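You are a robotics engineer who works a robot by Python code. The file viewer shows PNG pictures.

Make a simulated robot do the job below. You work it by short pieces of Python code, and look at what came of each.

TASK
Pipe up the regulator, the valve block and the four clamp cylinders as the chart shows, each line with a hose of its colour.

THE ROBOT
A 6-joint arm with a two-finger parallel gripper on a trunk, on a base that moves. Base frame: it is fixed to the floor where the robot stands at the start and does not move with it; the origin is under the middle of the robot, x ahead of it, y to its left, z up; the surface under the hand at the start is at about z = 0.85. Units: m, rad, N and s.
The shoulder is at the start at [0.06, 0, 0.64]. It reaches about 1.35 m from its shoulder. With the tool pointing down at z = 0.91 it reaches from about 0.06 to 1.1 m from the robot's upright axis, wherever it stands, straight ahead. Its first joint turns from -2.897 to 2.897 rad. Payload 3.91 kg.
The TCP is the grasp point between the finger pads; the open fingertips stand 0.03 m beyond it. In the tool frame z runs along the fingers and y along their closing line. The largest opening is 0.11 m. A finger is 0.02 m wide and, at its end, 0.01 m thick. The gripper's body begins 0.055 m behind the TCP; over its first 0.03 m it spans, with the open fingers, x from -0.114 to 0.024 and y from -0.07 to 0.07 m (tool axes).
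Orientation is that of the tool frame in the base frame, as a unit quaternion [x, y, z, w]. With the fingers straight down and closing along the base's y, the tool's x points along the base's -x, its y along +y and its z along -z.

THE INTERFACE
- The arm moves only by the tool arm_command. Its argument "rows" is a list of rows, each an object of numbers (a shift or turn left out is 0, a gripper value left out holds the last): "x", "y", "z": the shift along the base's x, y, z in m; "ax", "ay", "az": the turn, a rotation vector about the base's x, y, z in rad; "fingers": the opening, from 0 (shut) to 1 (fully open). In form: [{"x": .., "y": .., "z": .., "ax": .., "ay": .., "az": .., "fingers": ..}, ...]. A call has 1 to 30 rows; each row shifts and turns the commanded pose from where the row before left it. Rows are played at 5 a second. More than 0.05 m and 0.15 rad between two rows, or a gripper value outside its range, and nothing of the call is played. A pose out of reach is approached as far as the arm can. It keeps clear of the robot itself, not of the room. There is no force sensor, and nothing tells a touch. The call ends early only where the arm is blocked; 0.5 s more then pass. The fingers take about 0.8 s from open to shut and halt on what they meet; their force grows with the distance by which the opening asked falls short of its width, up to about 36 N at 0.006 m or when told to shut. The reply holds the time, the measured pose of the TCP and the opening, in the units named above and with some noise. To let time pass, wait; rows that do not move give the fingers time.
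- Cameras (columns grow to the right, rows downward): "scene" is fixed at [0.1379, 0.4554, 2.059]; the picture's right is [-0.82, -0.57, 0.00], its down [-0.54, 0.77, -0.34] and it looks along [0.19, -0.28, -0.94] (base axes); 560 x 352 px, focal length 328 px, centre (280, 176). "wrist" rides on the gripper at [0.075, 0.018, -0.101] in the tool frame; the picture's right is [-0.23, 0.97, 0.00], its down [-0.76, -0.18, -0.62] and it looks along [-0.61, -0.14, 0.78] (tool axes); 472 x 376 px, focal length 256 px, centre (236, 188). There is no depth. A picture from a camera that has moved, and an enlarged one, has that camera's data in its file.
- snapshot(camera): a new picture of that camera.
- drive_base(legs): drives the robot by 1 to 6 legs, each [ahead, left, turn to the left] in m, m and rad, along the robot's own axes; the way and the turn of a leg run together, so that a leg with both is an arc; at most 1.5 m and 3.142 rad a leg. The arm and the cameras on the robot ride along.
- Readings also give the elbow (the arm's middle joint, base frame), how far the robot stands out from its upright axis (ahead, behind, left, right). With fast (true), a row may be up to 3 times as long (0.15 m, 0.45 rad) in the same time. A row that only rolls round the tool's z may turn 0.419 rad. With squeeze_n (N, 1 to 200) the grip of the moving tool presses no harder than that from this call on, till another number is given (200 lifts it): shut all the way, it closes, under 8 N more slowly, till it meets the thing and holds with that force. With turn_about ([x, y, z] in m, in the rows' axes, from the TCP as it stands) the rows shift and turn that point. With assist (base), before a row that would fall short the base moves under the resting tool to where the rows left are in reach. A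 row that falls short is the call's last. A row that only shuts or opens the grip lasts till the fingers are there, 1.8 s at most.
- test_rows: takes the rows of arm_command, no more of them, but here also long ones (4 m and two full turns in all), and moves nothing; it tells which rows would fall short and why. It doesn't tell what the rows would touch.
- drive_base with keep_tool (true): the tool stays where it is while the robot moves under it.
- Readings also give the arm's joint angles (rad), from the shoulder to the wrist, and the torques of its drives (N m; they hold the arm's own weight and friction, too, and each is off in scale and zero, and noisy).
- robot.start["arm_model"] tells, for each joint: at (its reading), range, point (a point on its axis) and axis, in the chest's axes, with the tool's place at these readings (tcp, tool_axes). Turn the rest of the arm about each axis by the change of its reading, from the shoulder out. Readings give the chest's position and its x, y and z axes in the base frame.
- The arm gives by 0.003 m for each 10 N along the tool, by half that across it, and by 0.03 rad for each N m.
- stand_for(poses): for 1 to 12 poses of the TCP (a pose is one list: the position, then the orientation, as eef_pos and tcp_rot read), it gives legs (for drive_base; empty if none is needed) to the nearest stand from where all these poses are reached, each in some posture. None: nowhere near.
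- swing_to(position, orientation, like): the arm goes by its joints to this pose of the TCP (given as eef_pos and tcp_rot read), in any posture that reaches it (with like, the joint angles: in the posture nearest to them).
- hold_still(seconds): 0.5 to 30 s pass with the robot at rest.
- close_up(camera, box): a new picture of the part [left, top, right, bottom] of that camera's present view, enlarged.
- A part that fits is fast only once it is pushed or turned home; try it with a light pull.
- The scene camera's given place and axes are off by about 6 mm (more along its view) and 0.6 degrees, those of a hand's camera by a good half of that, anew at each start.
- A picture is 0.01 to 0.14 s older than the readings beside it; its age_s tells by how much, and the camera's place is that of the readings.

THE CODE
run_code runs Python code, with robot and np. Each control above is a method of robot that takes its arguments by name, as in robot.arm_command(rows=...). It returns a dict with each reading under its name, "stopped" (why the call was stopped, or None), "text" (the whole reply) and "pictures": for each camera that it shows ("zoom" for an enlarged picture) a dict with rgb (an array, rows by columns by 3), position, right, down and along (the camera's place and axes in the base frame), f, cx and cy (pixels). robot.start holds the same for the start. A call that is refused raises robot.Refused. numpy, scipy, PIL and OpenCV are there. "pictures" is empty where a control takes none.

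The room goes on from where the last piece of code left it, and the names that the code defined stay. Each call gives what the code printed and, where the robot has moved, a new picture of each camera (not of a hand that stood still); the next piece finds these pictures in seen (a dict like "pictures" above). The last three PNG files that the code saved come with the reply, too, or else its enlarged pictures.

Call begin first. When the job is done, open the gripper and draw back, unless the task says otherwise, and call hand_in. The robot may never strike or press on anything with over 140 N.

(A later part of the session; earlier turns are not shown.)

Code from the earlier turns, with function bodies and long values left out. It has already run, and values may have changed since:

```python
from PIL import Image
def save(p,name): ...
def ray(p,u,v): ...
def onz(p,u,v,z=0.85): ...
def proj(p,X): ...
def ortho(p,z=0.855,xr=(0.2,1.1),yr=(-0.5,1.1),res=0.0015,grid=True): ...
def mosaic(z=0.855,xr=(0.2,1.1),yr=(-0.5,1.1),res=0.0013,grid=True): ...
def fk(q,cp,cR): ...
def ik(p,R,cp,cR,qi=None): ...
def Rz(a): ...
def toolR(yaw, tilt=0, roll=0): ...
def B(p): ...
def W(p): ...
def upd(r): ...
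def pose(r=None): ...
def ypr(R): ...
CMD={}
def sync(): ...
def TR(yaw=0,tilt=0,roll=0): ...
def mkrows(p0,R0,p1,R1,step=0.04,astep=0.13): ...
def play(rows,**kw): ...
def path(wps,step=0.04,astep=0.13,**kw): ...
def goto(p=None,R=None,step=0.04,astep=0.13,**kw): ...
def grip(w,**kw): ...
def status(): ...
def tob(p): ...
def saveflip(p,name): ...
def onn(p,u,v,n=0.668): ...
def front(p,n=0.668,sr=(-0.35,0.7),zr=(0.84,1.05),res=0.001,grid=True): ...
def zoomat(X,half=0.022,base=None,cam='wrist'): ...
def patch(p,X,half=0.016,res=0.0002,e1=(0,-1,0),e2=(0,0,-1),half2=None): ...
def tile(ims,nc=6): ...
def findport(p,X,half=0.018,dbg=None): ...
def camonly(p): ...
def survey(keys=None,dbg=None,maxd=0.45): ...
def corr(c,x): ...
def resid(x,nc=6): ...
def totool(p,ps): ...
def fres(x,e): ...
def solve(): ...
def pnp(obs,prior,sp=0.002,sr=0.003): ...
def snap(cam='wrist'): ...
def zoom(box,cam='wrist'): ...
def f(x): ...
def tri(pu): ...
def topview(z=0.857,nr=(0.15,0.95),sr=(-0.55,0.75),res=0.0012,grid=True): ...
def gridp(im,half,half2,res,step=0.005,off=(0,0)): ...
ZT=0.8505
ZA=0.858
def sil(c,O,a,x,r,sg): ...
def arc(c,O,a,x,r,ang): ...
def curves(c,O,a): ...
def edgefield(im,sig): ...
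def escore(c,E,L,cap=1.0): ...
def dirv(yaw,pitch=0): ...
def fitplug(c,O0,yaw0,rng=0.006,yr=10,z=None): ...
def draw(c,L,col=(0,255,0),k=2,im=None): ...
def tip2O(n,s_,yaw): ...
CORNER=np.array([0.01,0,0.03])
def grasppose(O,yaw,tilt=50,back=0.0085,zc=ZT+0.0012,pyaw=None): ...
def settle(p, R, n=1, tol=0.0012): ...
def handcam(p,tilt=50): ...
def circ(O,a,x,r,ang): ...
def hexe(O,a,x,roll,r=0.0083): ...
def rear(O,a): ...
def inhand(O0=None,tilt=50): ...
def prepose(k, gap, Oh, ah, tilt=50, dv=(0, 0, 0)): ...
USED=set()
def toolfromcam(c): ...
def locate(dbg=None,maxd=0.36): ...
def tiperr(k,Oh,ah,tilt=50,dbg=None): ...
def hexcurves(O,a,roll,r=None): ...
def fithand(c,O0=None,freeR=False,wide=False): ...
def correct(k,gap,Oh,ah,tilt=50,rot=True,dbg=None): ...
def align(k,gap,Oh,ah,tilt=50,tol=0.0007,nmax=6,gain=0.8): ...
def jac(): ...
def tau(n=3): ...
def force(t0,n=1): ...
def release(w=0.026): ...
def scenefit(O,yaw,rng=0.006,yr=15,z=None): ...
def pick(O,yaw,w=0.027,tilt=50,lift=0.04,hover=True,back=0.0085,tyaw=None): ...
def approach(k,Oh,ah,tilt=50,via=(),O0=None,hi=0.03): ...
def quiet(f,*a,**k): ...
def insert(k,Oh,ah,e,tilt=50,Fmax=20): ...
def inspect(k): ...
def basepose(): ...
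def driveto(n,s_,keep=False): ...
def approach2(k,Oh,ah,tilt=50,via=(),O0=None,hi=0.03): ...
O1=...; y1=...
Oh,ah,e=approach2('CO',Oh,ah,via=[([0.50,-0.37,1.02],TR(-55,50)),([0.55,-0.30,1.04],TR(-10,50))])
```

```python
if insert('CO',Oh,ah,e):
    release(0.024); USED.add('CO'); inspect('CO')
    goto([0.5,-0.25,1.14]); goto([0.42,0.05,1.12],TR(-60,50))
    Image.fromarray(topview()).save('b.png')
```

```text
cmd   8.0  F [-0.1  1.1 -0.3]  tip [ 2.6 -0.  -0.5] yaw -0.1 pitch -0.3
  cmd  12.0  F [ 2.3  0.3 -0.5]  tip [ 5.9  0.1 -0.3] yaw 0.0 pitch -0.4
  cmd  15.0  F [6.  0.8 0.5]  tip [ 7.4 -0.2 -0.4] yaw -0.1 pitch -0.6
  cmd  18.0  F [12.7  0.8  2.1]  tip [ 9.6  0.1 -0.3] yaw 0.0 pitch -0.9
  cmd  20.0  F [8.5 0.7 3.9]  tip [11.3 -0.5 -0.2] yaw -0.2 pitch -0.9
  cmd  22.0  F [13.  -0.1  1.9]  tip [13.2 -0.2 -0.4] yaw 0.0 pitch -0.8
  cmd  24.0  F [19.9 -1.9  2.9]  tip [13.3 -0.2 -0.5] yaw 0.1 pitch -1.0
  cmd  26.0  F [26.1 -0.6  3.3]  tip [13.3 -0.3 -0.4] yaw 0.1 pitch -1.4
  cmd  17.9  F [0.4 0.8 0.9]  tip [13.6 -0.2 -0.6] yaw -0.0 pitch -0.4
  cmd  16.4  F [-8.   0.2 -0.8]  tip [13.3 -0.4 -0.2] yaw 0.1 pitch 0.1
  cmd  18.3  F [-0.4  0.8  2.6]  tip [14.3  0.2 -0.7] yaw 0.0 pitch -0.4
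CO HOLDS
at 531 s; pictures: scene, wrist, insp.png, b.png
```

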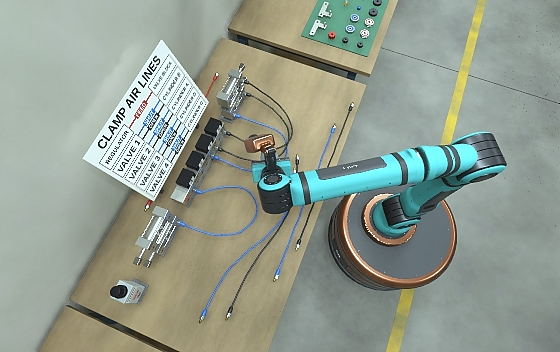

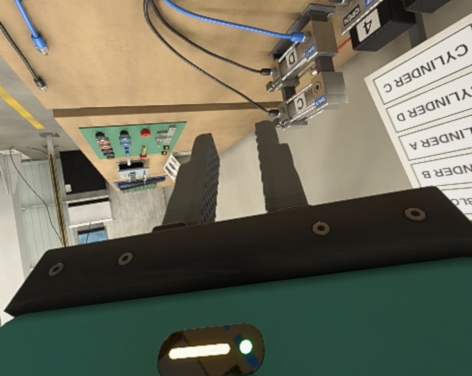

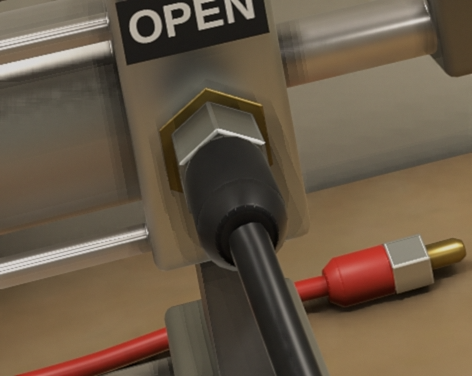

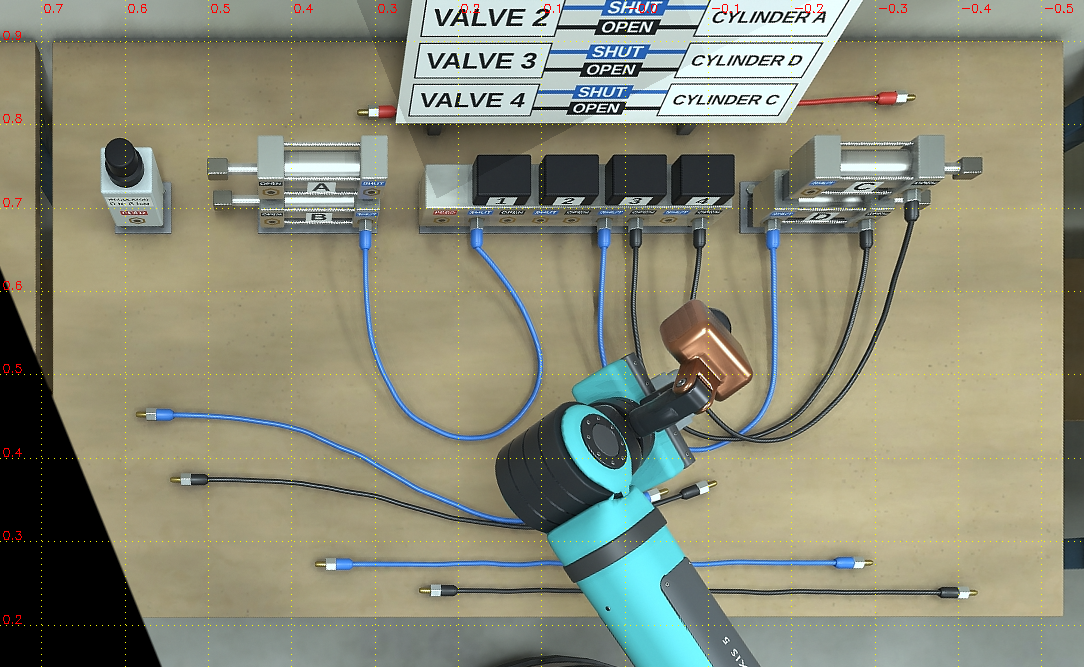

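```python
goto([0.45,0.0,1.10],TR(0,25))
driveto(-0.19,0.22)
grip(0.0)
R=TR(0,20); p=np.array([0.485,0.068,ZT+0.002])-R@CORNER
path([(p+[0,0,0.12],R),(p+[0,0,0.02],R,0.03),(p,R,0.01)]); status()
goto(p+[-0.005,0.10,0],step=0.015)
goto(CMD['p']+[0,-0.01,0.0]); goto(CMD['p']+[0,0,0.15])
goto([0.36,0.30,1.12],TR(60,50))
Image.fromarray(topview()).save('b.png')
```

```text
base [-0.19   0.225 -0.005]
t 541.8 p [0.4816 0.0686 0.8843] yaw/tilt/roll [-0.21 20.31  0.17] err mm [-2.6  0.6  0.2] grip 0.0 q [0.283, -0.021, 0.0, 1.962, 0.131, 0.864, -0.349]
at 549 s; pictures: scene, wrist, b.png
```

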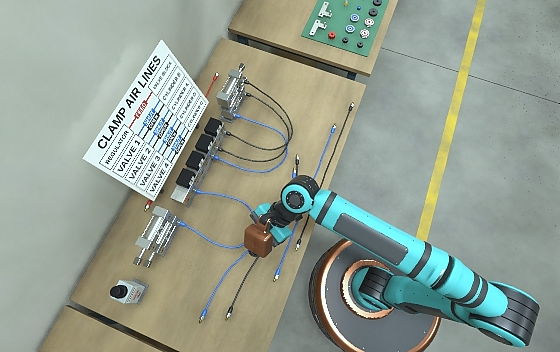

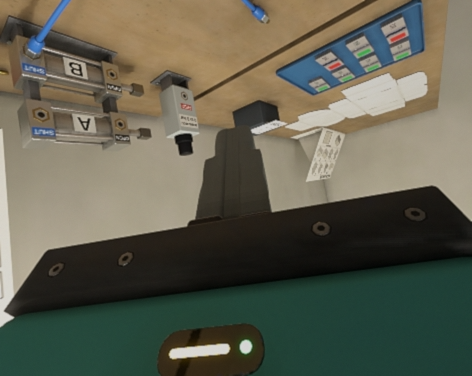

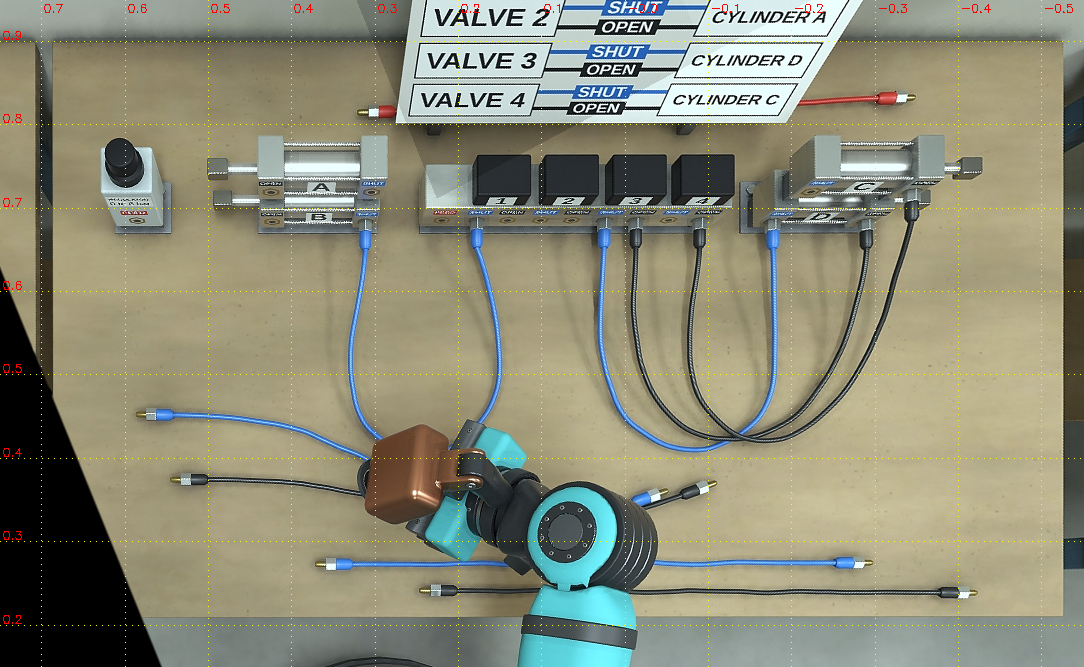

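```python
goto([0.36,0.25,1.10],TR(80,50))
O1,y1,im=scenefit(tip2O(0.375,0.546,90),90)
Oh,ah=pick(O1,y1); status()
path([([0.33,0.52,1.0],TR(90,50),0.025),([0.32,0.40,1.25],TR(90,70),0.025),([0.32,0.42,1.42],TR(90,90),0.02),([0.33,0.48,1.52],TR(90,90),0.015)]); upd(robot.hold_still(seconds=2)); status()
Image.fromarray(topview()).save('b.png')
```

```text
scene [0.3749 0.5209 0.858 ] 90.0 0.94
offset [-1.5 -0.6  0.1] final [-0.1 -1.4 -1. ]
grip 0.0146
grip 0.0146
hand: dO mm [-0.65 -0.03  0.25] yaw -0.6 pitch -0.5 roll -0.8 dr 0.00 score 0.82 tip [-0.65 -0.31  0.03]
t 557.9 p [0.3749 0.4955 0.9187] yaw/tilt/roll [90.25 50.03  0.29] err mm [-1.5 -1.   0.1] grip 0.0146 q [-0.223, -0.08, 0.0, 2.073, 0.963, 1.147, -1.777]
t 568.2 p [0.3282 0.4798 1.5208] yaw/tilt/roll [89.9 90.   0. ] err mm [-1.8 -0.2  0.8] grip 0.0146 q [-0.11, -0.094, 0.0, 1.196, 1.522, 1.475, -1.101]
at 572 s; pictures: scene, wrist, pick.png, b.png
```

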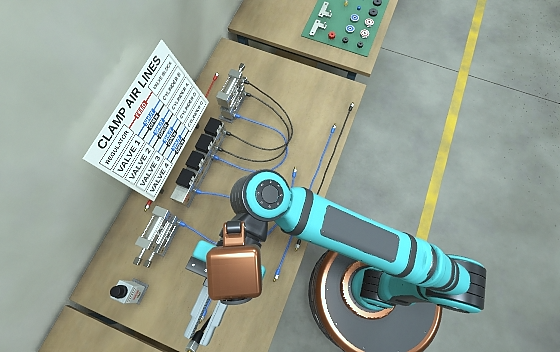

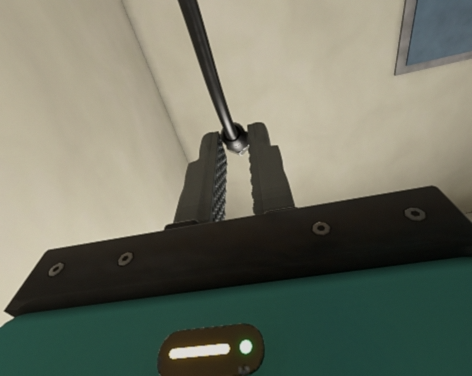

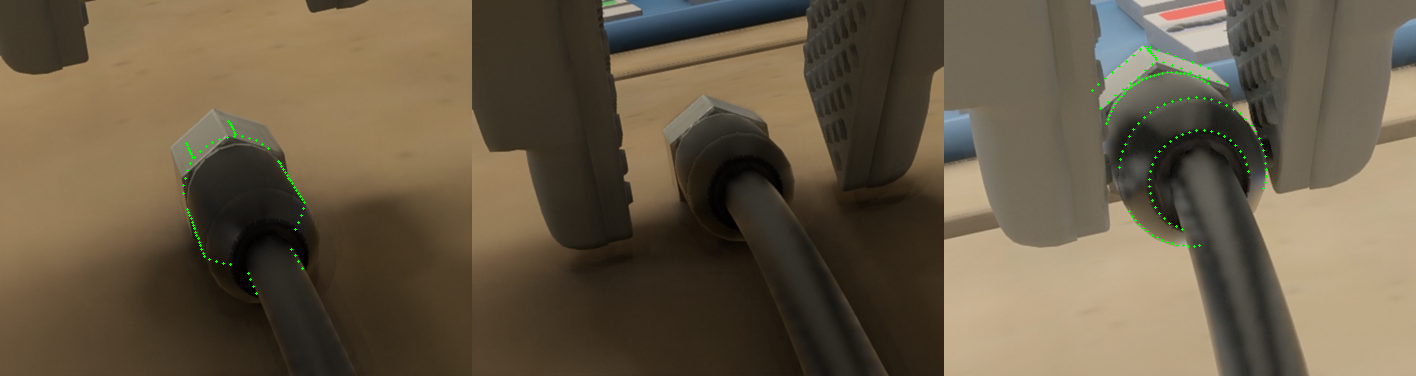

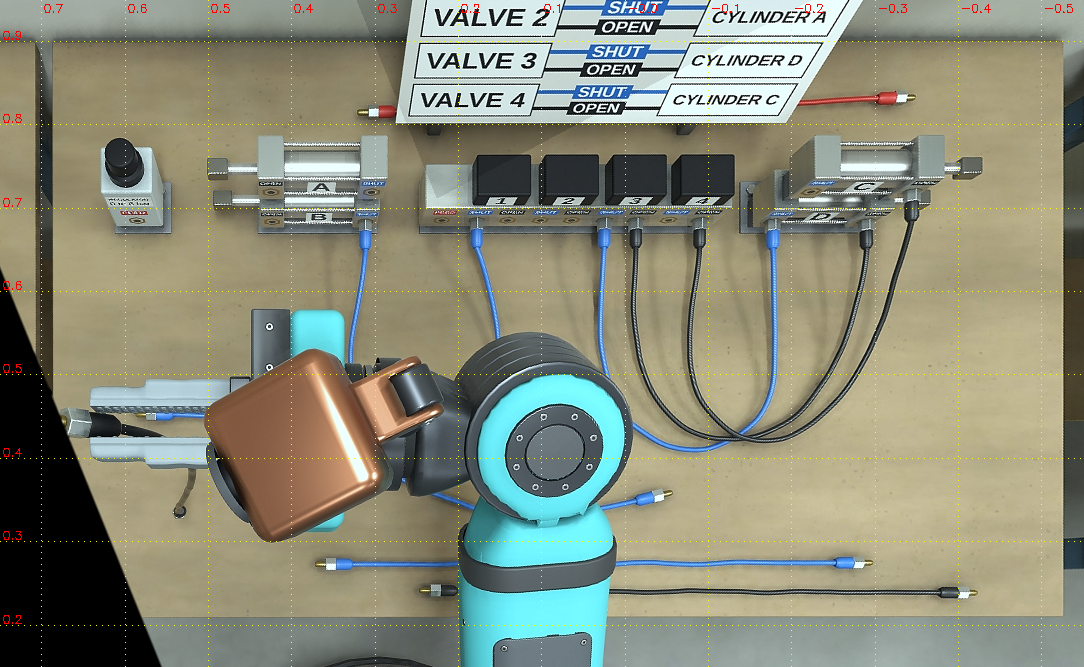

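```python
path([([0.545,0.63,1.51],TR(85,90),0.012)]); upd(robot.hold_still(seconds=6))
path([([0.545,0.635,1.475],TR(80,90),0.006)]); upd(robot.hold_still(seconds=2)); status()
Image.fromarray(topview(nr=(0.3,0.8),sr=(0.0,0.75))).save('a.png')
path([([0.54,0.49,1.43],TR(50,80),0.02),([0.52,0.31,1.33],TR(15,70),0.025),([0.50,0.16,1.18],TR(-15,60),0.025),([0.50,0.085,1.05],TR(-25,50),0.025)],astep=0.08); status()
Oh,ah,e=approach('1O',Oh,ah,via=[([0.55,0.14,1.0],TR(0,50))])
Image.fromarray(topview()).save('b.png')
```

```text
t 590.3 p [0.5442 0.6349 1.4742] yaw/tilt/roll [8.030e+01 9.017e+01 5.000e-02] err mm [-0.8 -0.1 -0.8] grip 0.0146 q [-0.316, 0.248, 0.0, 0.885, 1.354, 1.133, -1.089]
t 598.6 p [0.4985 0.0855 1.05  ] yaw/tilt/roll [-24.78  50.07   0.2 ] err mm [-1.5  0.5  0. ] grip 0.0146 q [0.15, -0.176, 0.0, 1.92, -0.393, 0.579, 0.52]
hand: dO mm [-0.05 -0.15  0.12] yaw -0.6 pitch -0.2 roll -5.6 dr -0.00 score 0.81 tip [-0.05 -0.39  0.03]
1O tip-port mm [-11.68   0.77  -0.17] axis yaw 0.4 pitch 0.4 ['VF', '2O']
1O tip-port mm [-5.86  0.13 -0.49] axis yaw 0.4 pitch 0.4 ['VF', '2O']
t 603.4 p [0.6147 0.1521 0.9201] yaw/tilt/roll [ 0.8  50.56  0.1 ] err mm [ 1.1  1.9 -0.7] grip 0.0146 q [0.129, 0.037, 0.0, 1.95, 0.405, 0.298, -0.482]
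at 603 s; pictures: scene, wrist, a.png, appr.png, b.png
```

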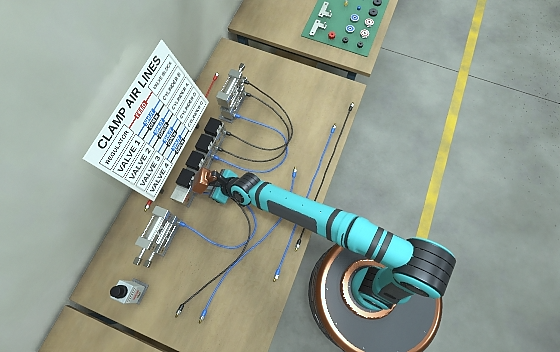

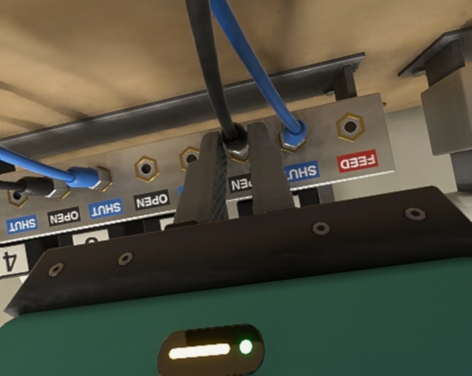

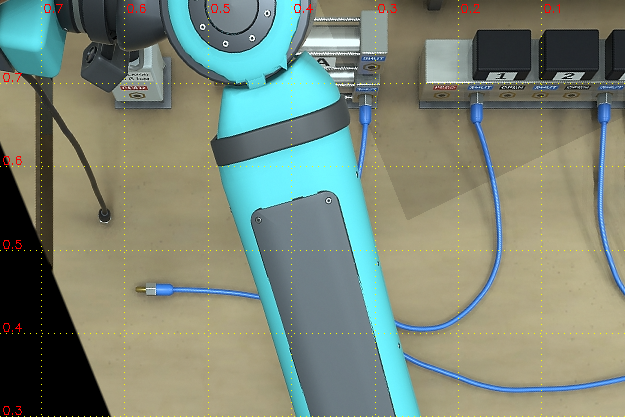

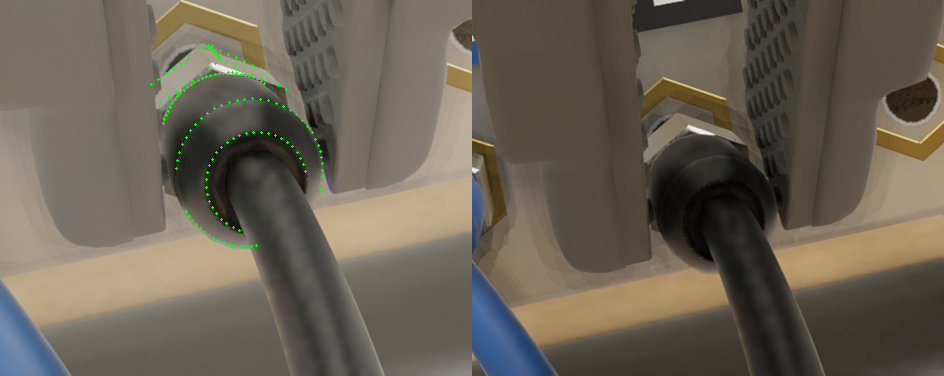

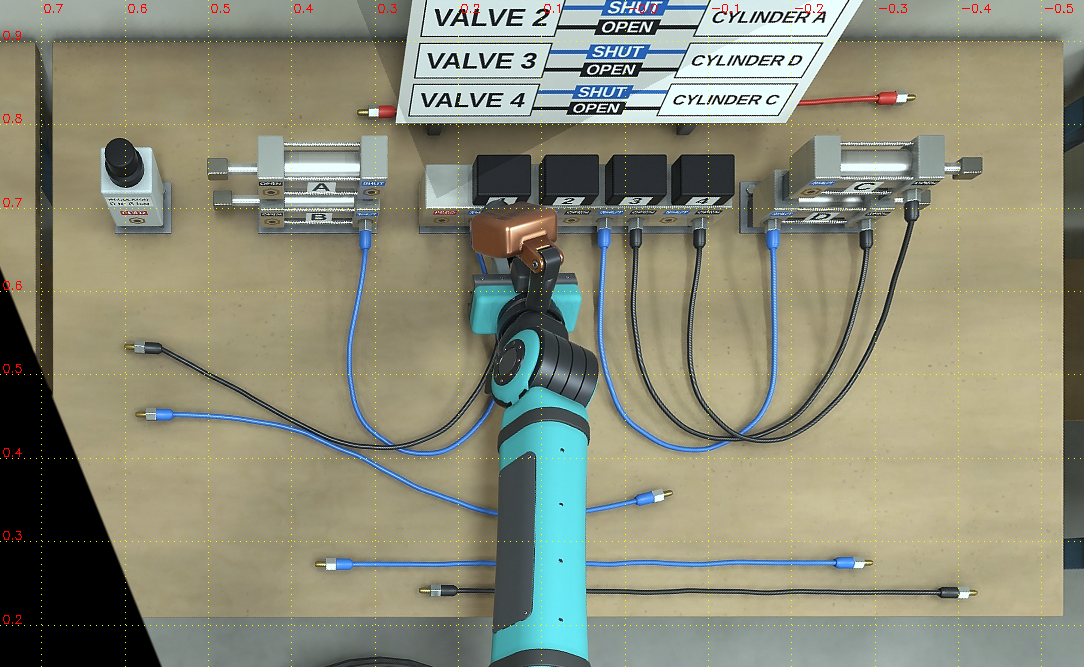

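```python
if insert('1O',Oh,ah,e):
    release(0.022); USED.add('1O'); inspect('1O')
    goto([0.5,0.17,1.08]); goto([0.45,0.30,1.08],TR(60,50))
    O1,y1,im=scenefit([0.532,0.576,ZA],88)
    Image.fromarray(im).save('b.png')
```

```text
cmd   8.9  F [ 0.7 -0.6 -0.2]  tip [ 2.  -0.3 -0.1] yaw 0.4 pitch 0.5
  cmd  12.9  F [2.4 1.4 0. ]  tip [ 4.6 -0.3 -0.1] yaw 0.2 pitch 0.3
  cmd  15.9  F [ 7.5  0.2 -1.5]  tip [ 6.2 -0.3 -0.1] yaw 0.3 pitch 0.3
  cmd  18.9  F [11.5 -0.6 -0.8]  tip [ 7.5 -0.3 -0.1] yaw 0.4 pitch 0.1
  cmd  21.9  F [ 9.3 -0.6 -1.4]  tip [11.  -0.3 -0.1] yaw 0.3 pitch 0.1
  cmd  23.9  F [11.7 -0.1  0.8]  tip [11.8 -0.2 -0.1] yaw 0.4 pitch -0.1
  cmd  25.9  F [21.  -0.7  1.4]  tip [11.9 -0.1 -0.2] yaw 0.4 pitch -0.6
  cmd  19.2  F [ 1.2  1.3 -2.4]  tip [11.8 -0.1 -0.1] yaw 0.3 pitch 0.4
  cmd  17.7  F [-7.3  2.2 -2.7]  tip [11.8 -0.1 -0. ] yaw 0.1 pitch 0.8
  cmd  19.5  F [-0.1  1.2 -0.5]  tip [11.8 -0.1 -0.1] yaw 0.3 pitch 0.4
1O HOLDS
scene [0.5329 0.5761 0.858 ] 86.1 0.87
at 622 s; pictures: scene, wrist, insp.png, b.png
```

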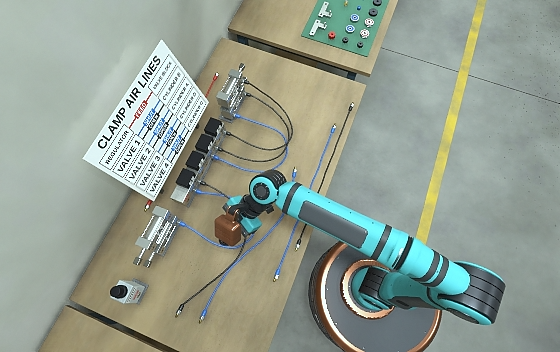

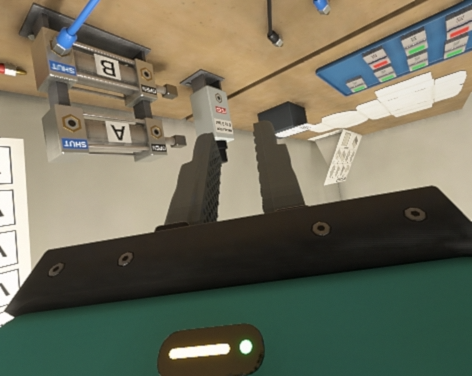

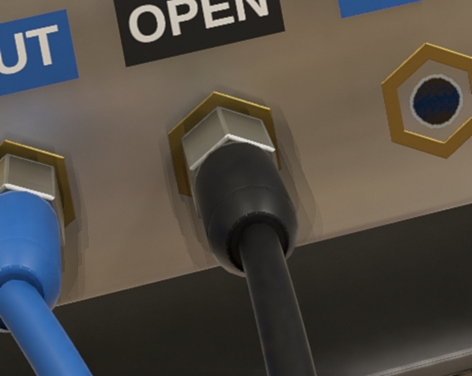

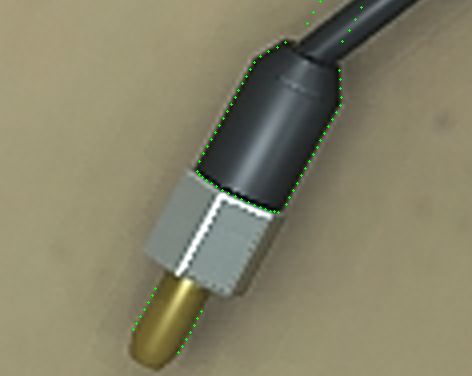

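```python
Oh,ah=pick(O1,y1); status()
Oh,ah,e=approach2('BO',Oh,ah,via=[([0.53,0.53,0.99],TR(60,50)),([0.56,0.46,0.98],TR(10,50))])
Image.fromarray(topview()).save('b.png')
```

```text
offset [-2.2  1.  -2.3] final [ 2.3 -2.1  0.3]
grip 0.015
grip 0.015
hand: dO mm [-0.84 -0.14 -0.83] yaw -0.8 pitch -0.7 roll 0.9 dr -0.00 score 0.73 tip [-0.84 -0.47 -1.15]
t 630.5 p [0.5326 0.5499 0.9181] yaw/tilt/roll [86.07 50.14  0.35] err mm [-0.7 -0.1 -2.9] grip 0.015 q [-0.253, 0.169, 0.0, 1.787, 0.965, 1.089, -1.682]
hand: dO mm [-0.21 -0.07 -1.17] yaw -0.2 pitch -0.2 roll 0.6 dr -0.00 score 0.83 tip [-0.21 -0.15 -1.25]
BO tip-port [-8.75  2.41 -7.76] yaw 0.9 pitch 0.5 ['VF', 'BO']
BO tip-port [-9.64  0.97 -8.57] yaw 0.0 pitch 0.0 ['VF', 'BO']
BO tip-port [-9.7   2.18 -8.08] yaw -0.1 pitch -0.1 ['VF', 'BO']
aims [[618.9 423.1 918.2]
 [618.6 423.6 918.2]
 [618.3 422.9 918.8]]
BO tip-port mm [-7.03  1.16 -0.9 ] axis yaw 0.0 pitch 0.0 ['VF']
t 639.1 p [0.6132 0.4247 0.9177] yaw/tilt/roll [ 9.000e-02  5.003e+01 -1.000e-02] err mm [-0.4  1.5 -0.7] grip 0.015 q [-0.33, 0.082, 0.0, 1.899, -0.691, 0.396, 0.864]
at 639 s; pictures: scene, wrist, pick.png, appr.png, b.png
```

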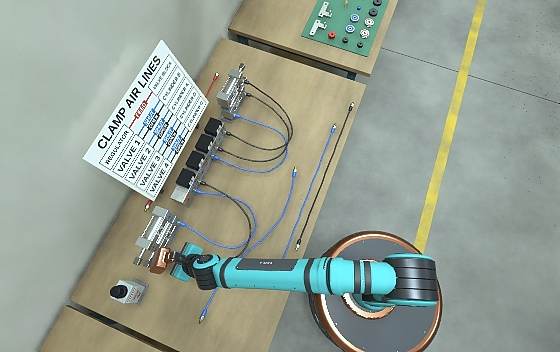

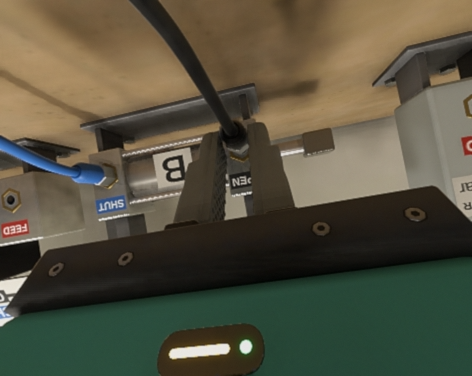

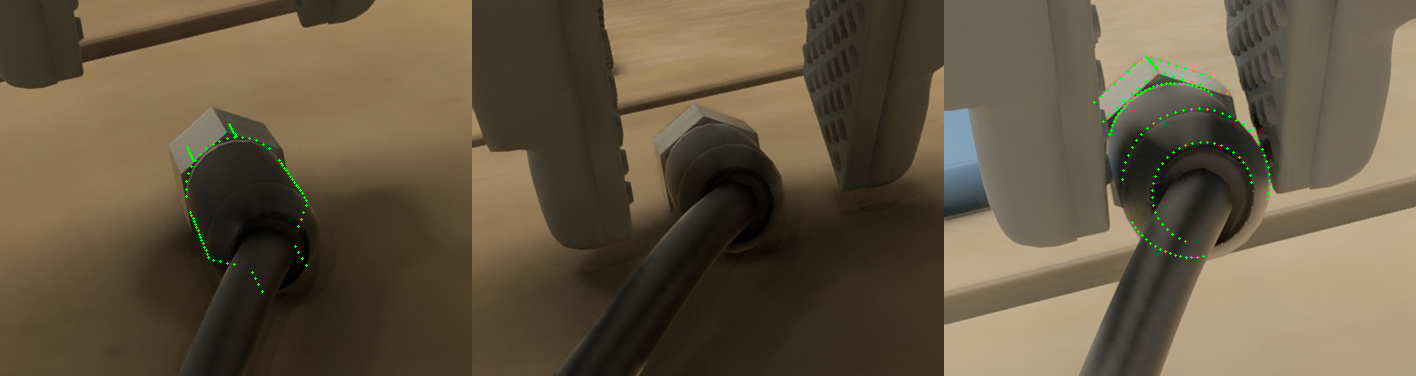

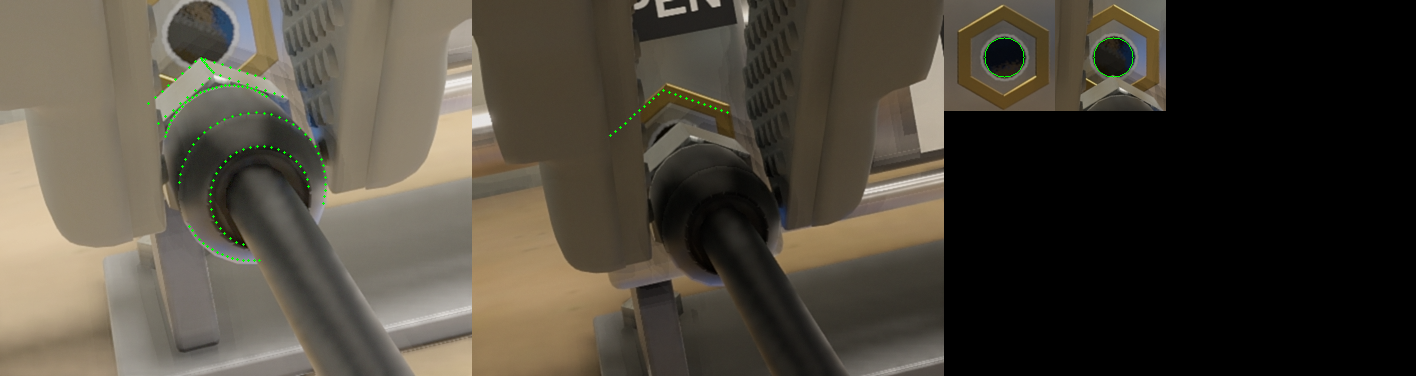

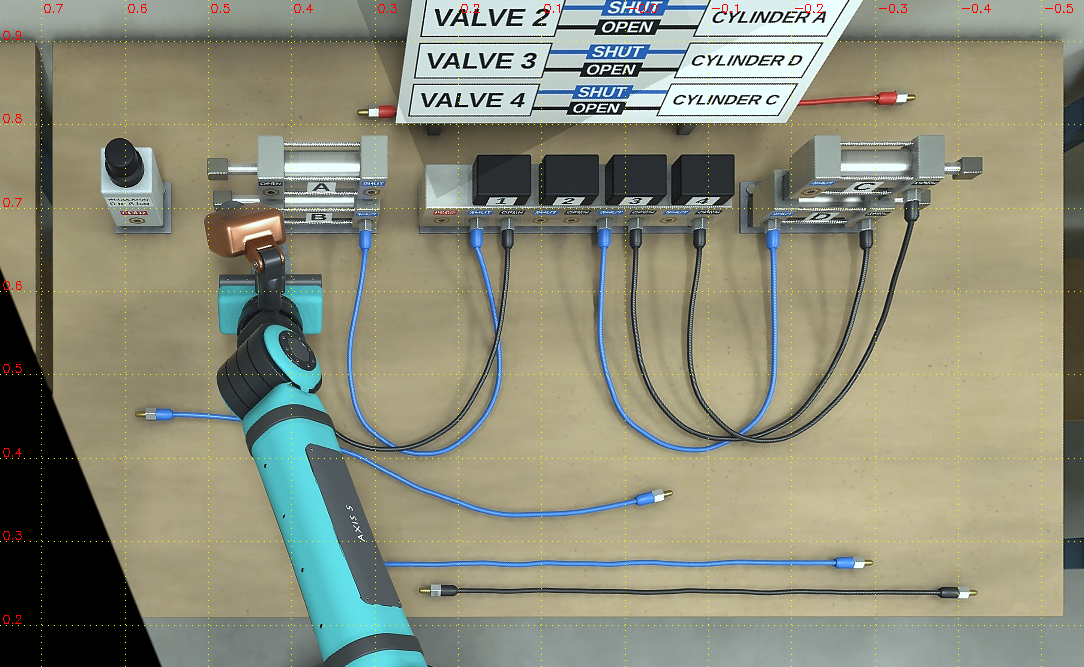

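```python
CMDp=CMD['p']+[0.0015,-0.0003,0.0005]; goto(CMDp)
if insert('BO',Oh,ah,e):
    release(0.024); USED.add('BO'); inspect('BO')
    goto([0.5,0.40,1.10]); goto([0.42,0.22,1.10],TR(-50,50))
    Image.fromarray(topview()).save('b.png')
```

```text
cmd   8.0  F [ 2.4 -1.1  0.9]  tip [ 2.5  0.5 -0.9] yaw 0.0 pitch -0.3
  cmd  12.0  F [ 2.9 -1.6  1.8]  tip [ 5.   1.1 -0.2] yaw 0.1 pitch -0.4
  cmd  15.0  F [ 7.2 -1.3  2.8]  tip [ 6.6 -0.1  0.7] yaw 0.0 pitch -0.5
  cmd  18.0  F [14.  -2.8  2.8]  tip [ 8.8 -0.4  0.5] yaw 0.2 pitch -0.8
  cmd  21.0  F [ 9.9 -1.7  2.5]  tip [11.9  0.3 -0.2] yaw 0.1 pitch -0.6
  cmd  23.0  F [13.9  0.5  3.9]  tip [11.7 -0.  -0.9] yaw -0.1 pitch -0.9
  cmd  25.0  F [20.4 -0.1  4.4]  tip [13.2  0.9  0.3] yaw -0.1 pitch -1.2
  cmd  18.5  F [ 0.9 -2.1  1.4]  tip [13.3  1.1  0.2] yaw 0.1 pitch -0.3
  cmd  17.0  F [-5.4 -1.7  0.1]  tip [12.1 -0.6  1.9] yaw -0.0 pitch -0.0
  cmd  15.5  F [-9.4 -0.3 -0.3]  tip [12.1 -0.5  0.2] yaw -0.1 pitch 0.3
  cmd  17.8  F [-6.2  1.5 -0.1]  tip [12.9  0.5 -0.8] yaw -0.1 pitch 0.2
BO NOT SURE
at 652 s; pictures: scene, wrist, 2462_zoom.png, 2466_zoom.png, 2470_zoom.png
```

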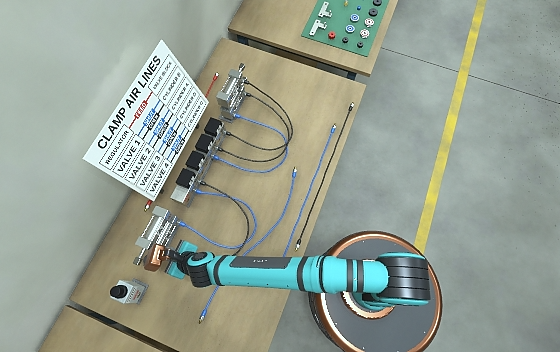

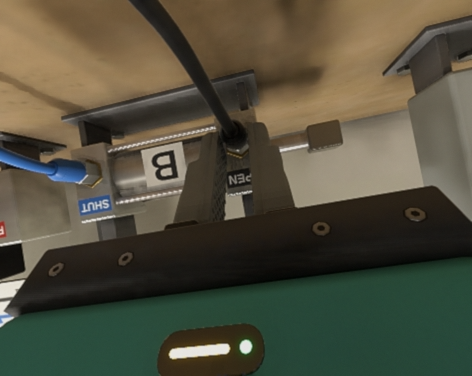

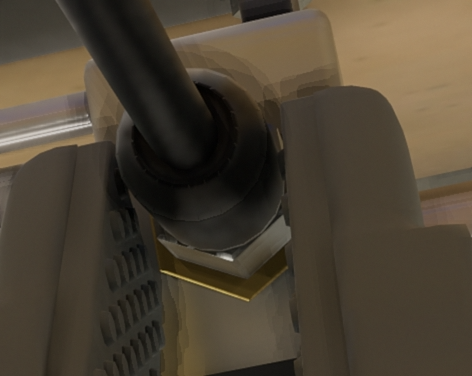

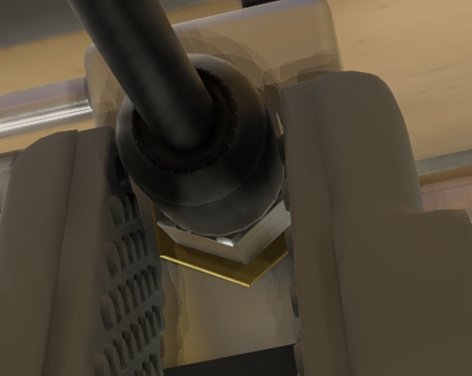

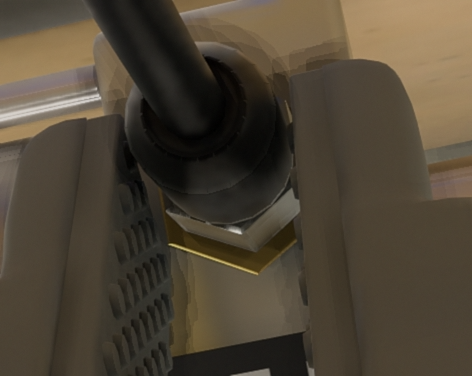

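```python
goto(CMD['p']+[0.001,0,0]); release(0.024); USED.add('BO'); inspect('BO')
goto([0.5,0.40,1.10]); goto([0.42,0.22,1.10],TR(-50,50))
Image.fromarray(topview()).save('b.png')
```

```text
at 658 s; pictures: scene, wrist, insp.png, b.png
```

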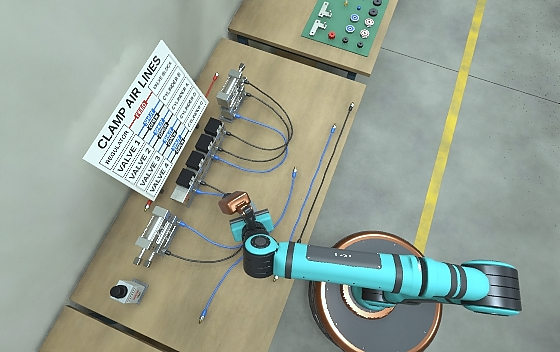

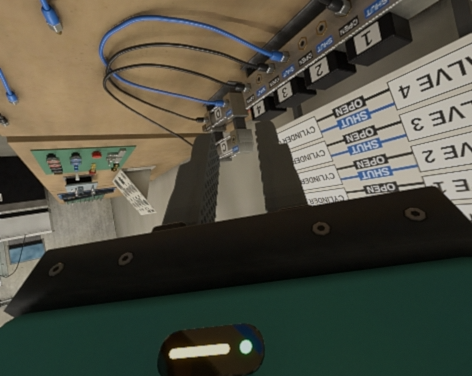

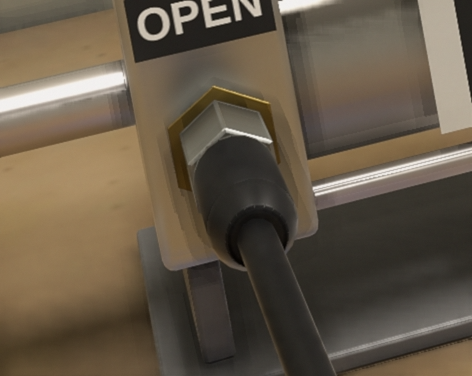

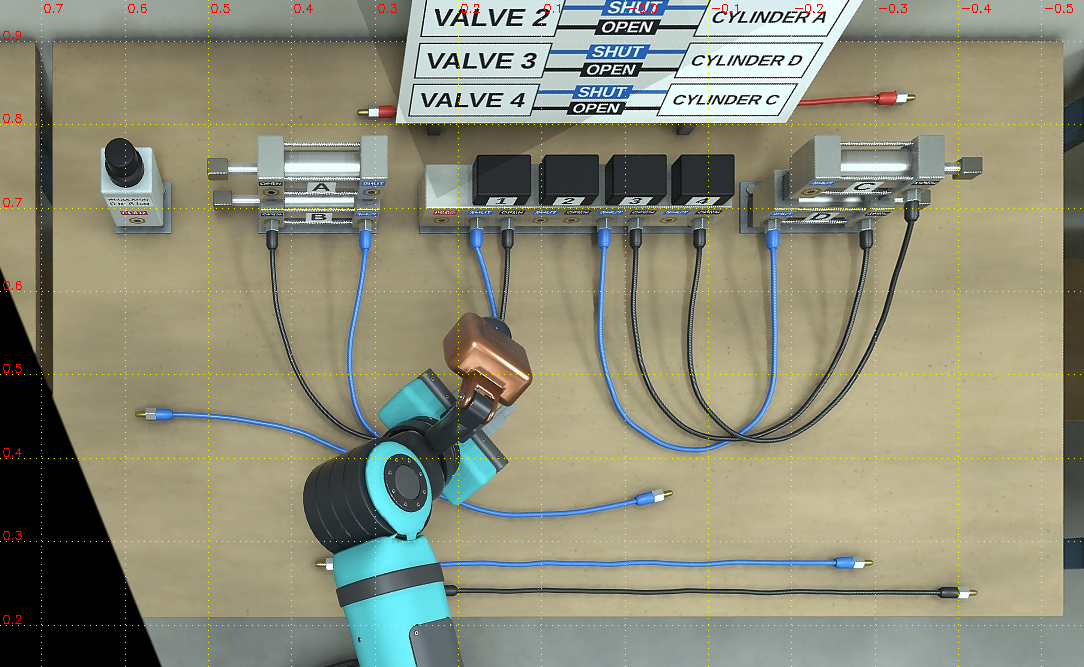

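```python
O1,y1,im=scenefit([0.353,-0.033,ZA],-78)
goto([0.38,0.05,1.06],TR(-70,50))
Oh,ah=pick(O1,y1); status()
Oh,ah,e=approach('2S',Oh,ah,via=[([0.36,0.04,1.08],TR(-65,50)),([0.50,0.06,1.10],TR(-25,50)),([0.55,0.10,1.02],TR(0,50))])
Image.fromarray(topview()).save('b.png')
```

```text
scene [ 0.3539 -0.0316  0.858 ] -76.6 0.88
offset [-2.9  0.3  0.3] final [ 3.3  1.3 -1.1]
grip 0.0147
grip 0.0147
hand: dO mm [-0.19  0.07  1.17] yaw 0.7 pitch -0.6 roll 3.6 dr 0.01 score 0.77 tip [-0.19  0.35  0.89]
t 666.8 p [ 0.3487 -0.0039  0.9141] yaw/tilt/roll [-76.21  49.72  -0.23] err mm [-2.3  3.6 -4.2] grip 0.0147 q [0.173, -0.197, 0.0, 2.189, -0.984, 0.997, 1.658]
hand: dO mm [-0.81  0.    1.23] yaw -0.7 pitch -0.1 roll -1.7 dr -0.02 score 0.80 tip [-0.82 -0.29  1.21]
2S tip-port mm [-13.18  -0.15  -0.06] axis yaw -1.1 pitch 0.3 ['VF', '4S']
2S tip-port mm [-6.61  1.12 -0.51] axis yaw -0.1 pitch 0.4 ['VF', '4S']
2S tip-port mm [-5.76 -0.09 -0.26] axis yaw -0.1 pitch 0.2 ['VF', '4S']
t 675.4 p [0.6154 0.1134 0.9183] yaw/tilt/roll [ 0.54 50.34  0.38] err mm [-0.3  1.9 -2.1] grip 0.0147 q [0.19, 0.049, 0.0, 1.936, 0.517, 0.328, -0.618]
at 675 s; pictures: scene, wrist, pick.png, appr.png, b.png
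```

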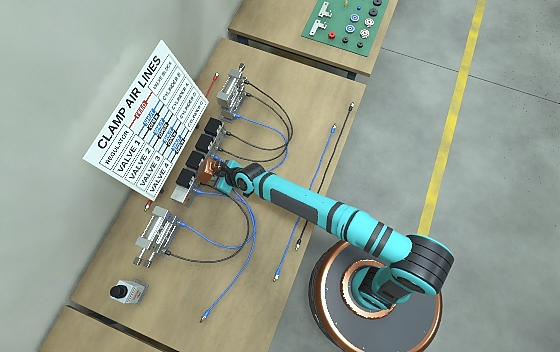

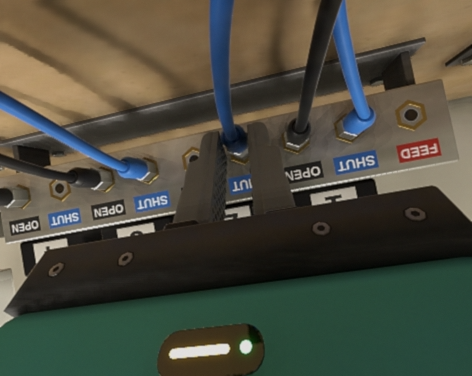

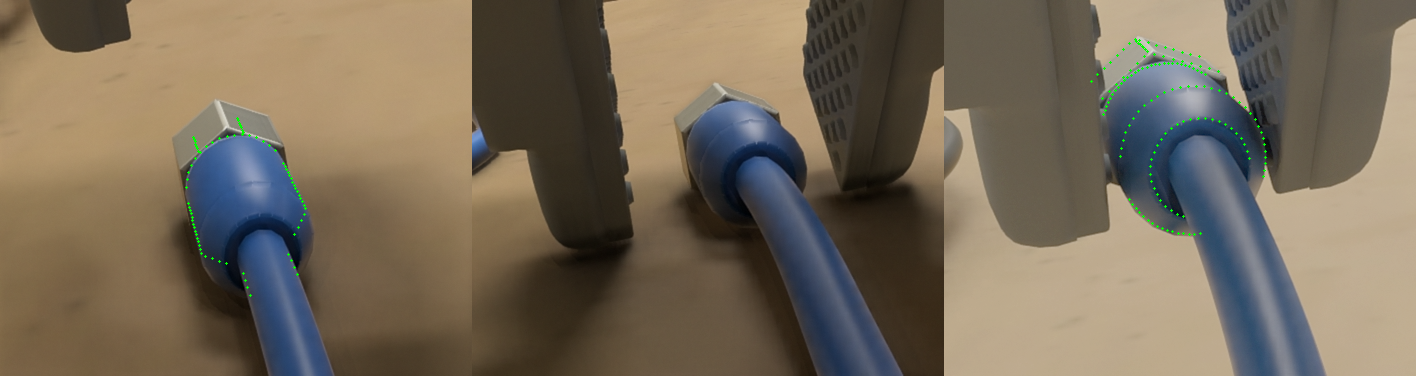

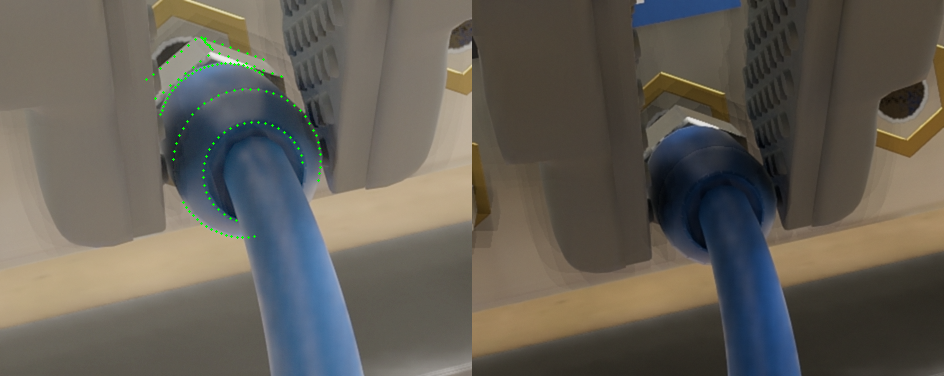

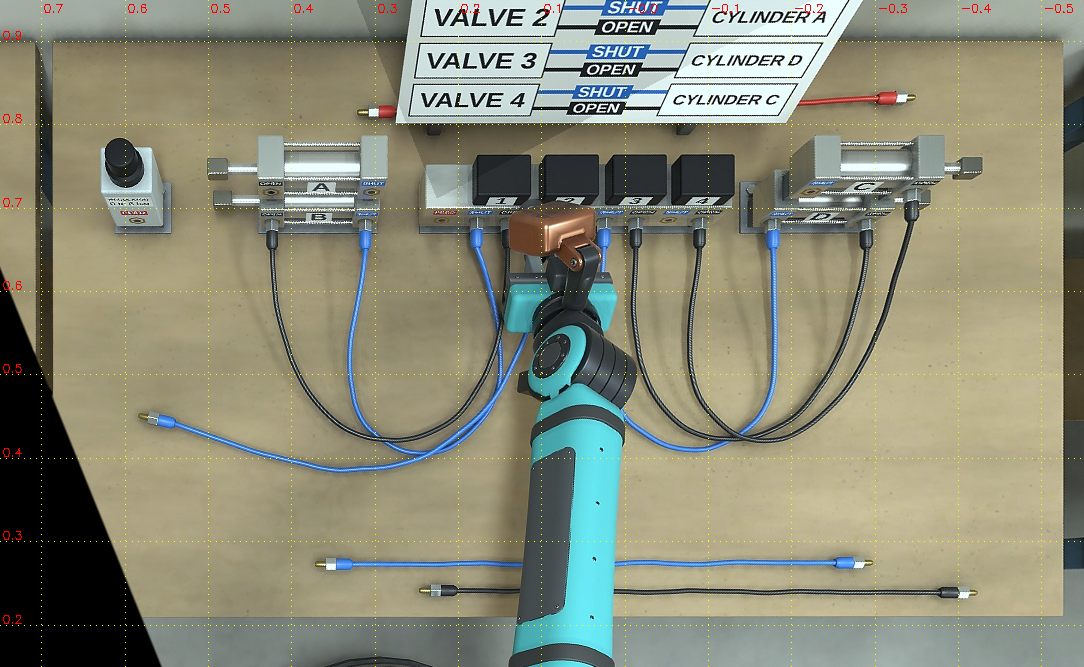

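```python
ok=insert('2S',Oh,ah,e)
if ok:
    release(0.022); USED.add('2S'); inspect('2S')
    goto([0.5,0.13,1.08]); goto([0.42,0.30,1.08],TR(60,50))
    O1,y1,im=scenefit([0.447,0.56,ZA],78)
    Image.fromarray(im).save('b.png')
```

```text
cmd   8.8  F [ 2.4 -2.1  0.2]  tip [ 1.5 -0.6  0.1] yaw 0.1 pitch 0.1
  cmd  12.8  F [ 3.6 -2.8  0.2]  tip [ 4.9 -0.5  0.1] yaw 0.2 pitch 0.1
  cmd  15.8  F [ 8.9 -0.9  0.6]  tip [ 6.4 -0.4  0.1] yaw 0.0 pitch -0.0
  cmd  18.8  F [ 7.4 -1.7  1.7]  tip [ 9.6 -0.3  0.1] yaw 0.0 pitch -0.1
  cmd  20.8  F [ 9.4 -0.   1.8]  tip [11.1 -0.3  0.1] yaw -0.1 pitch -0.2
  cmd  22.8  F [14.6 -0.5  2.3]  tip [11.4 -0.2  0.1] yaw -0.0 pitch -0.3
  cmd  24.8  F [19.4 -1.3  2.7]  tip [11.5 -0.2  0.1] yaw 0.0 pitch -0.6
  cmd  26.8  F [25.3 -2.6  1. ]  tip [11.9 -0.1  0. ] yaw 0.1 pitch -0.7
  cmd  18.8  F [ 0.4 -1.1  0.6]  tip [11.9 -0.1  0.1] yaw 0.0 pitch 0.2
  cmd  17.3  F [-7.6  0.  -0.5]  tip [11.9 -0.1  0.1] yaw -0.0 pitch 0.4
  cmd  19.2  F [-2.3 -2.1  2.9]  tip [11.8 -0.1  0.1] yaw 0.1 pitch 0.2
2S HOLDS
scene [0.4464 0.56   0.858 ] 76.9 0.83
at 694 s; pictures: scene, wrist, insp.png, b.png
```

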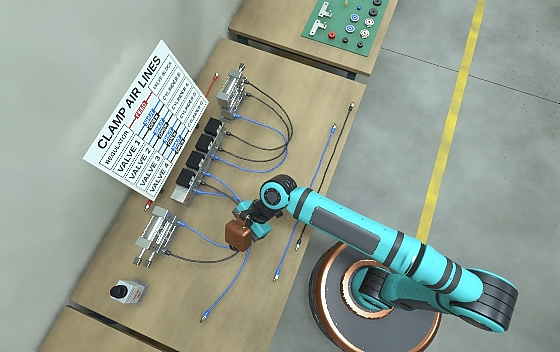

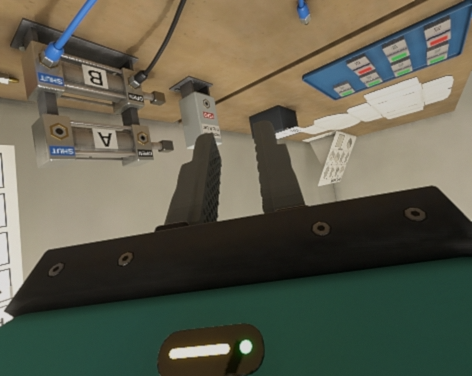

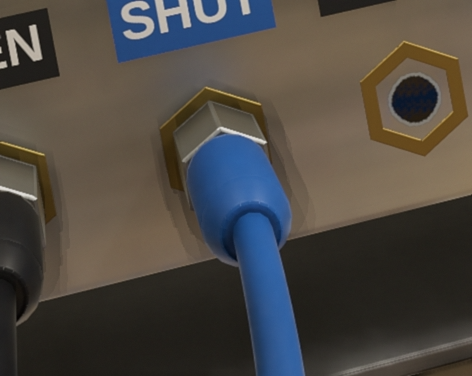

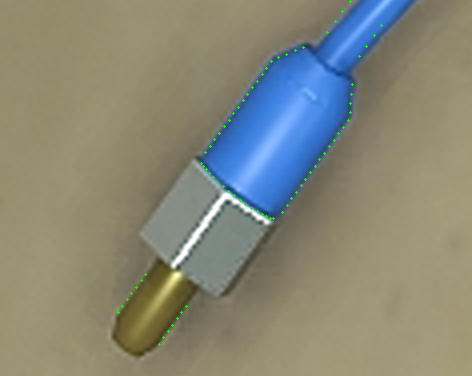

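```python
Oh,ah=pick(O1,y1); status()
Oh,ah,e=approach('AS',Oh,ah,via=[([0.47,0.50,1.03],TR(55,50)),([0.55,0.39,1.05],TR(10,50))])
Image.fromarray(topview()).save('b.png')
```

```text
offset [-1.8  0.3 -0.8] final [-0.3  1.3 -1.7]
grip 0.0146
grip 0.0146
hand: dO mm [-0.22 -0.49  0.69] yaw -0.3 pitch 1.8 roll -0.7 dr -0.00 score 0.78 tip [-0.23 -0.62  1.47]
t 702.2 p [0.4396 0.5379 0.9176] yaw/tilt/roll [77.21 49.76  0.19] err mm [-2.9  2.6 -1.9] grip 0.0146 q [-0.293, -0.014, 0.0, 2.005, 0.991, 0.92, -1.597]
hand: dO mm [-0.47 -0.34  0.59] yaw 0.1 pitch 0.2 roll -2.9 dr 0.04 score 0.78 tip [-0.47 -0.32  0.68]
AS tip-port mm [-14.54   1.2   -0.35] axis yaw 0.6 pitch -1.4 ['VF', 'AO']
AS tip-port mm [-7.32  1.18 -0.06] axis yaw 0.2 pitch -0.4 ['VF', 'AO']
AS tip-port mm [-5.9   0.53 -0.51] axis yaw 0.1 pitch -0.4 ['VF', 'AO']
AS tip-port mm [-4.12 -0.14 -0.7 ] axis yaw 0.1 pitch -0.4 ['VF', 'AO']
AS tip-port mm [-4.12 -0.11 -0.68] axis yaw 0.1 pitch -0.5 ['VF', 'AO']
t 711.9 p [0.6166 0.315  1.0006] yaw/tilt/roll [ 4.000e-02  4.951e+01 -5.000e-02] err mm [-0.7  1.1 -1.7] grip 0.0146 q [-0.154, 0.01, 0.0, 1.819, -0.257, 0.468, 0.328]
at 712 s; pictures: scene, wrist, pick.png, appr.png, b.png
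```

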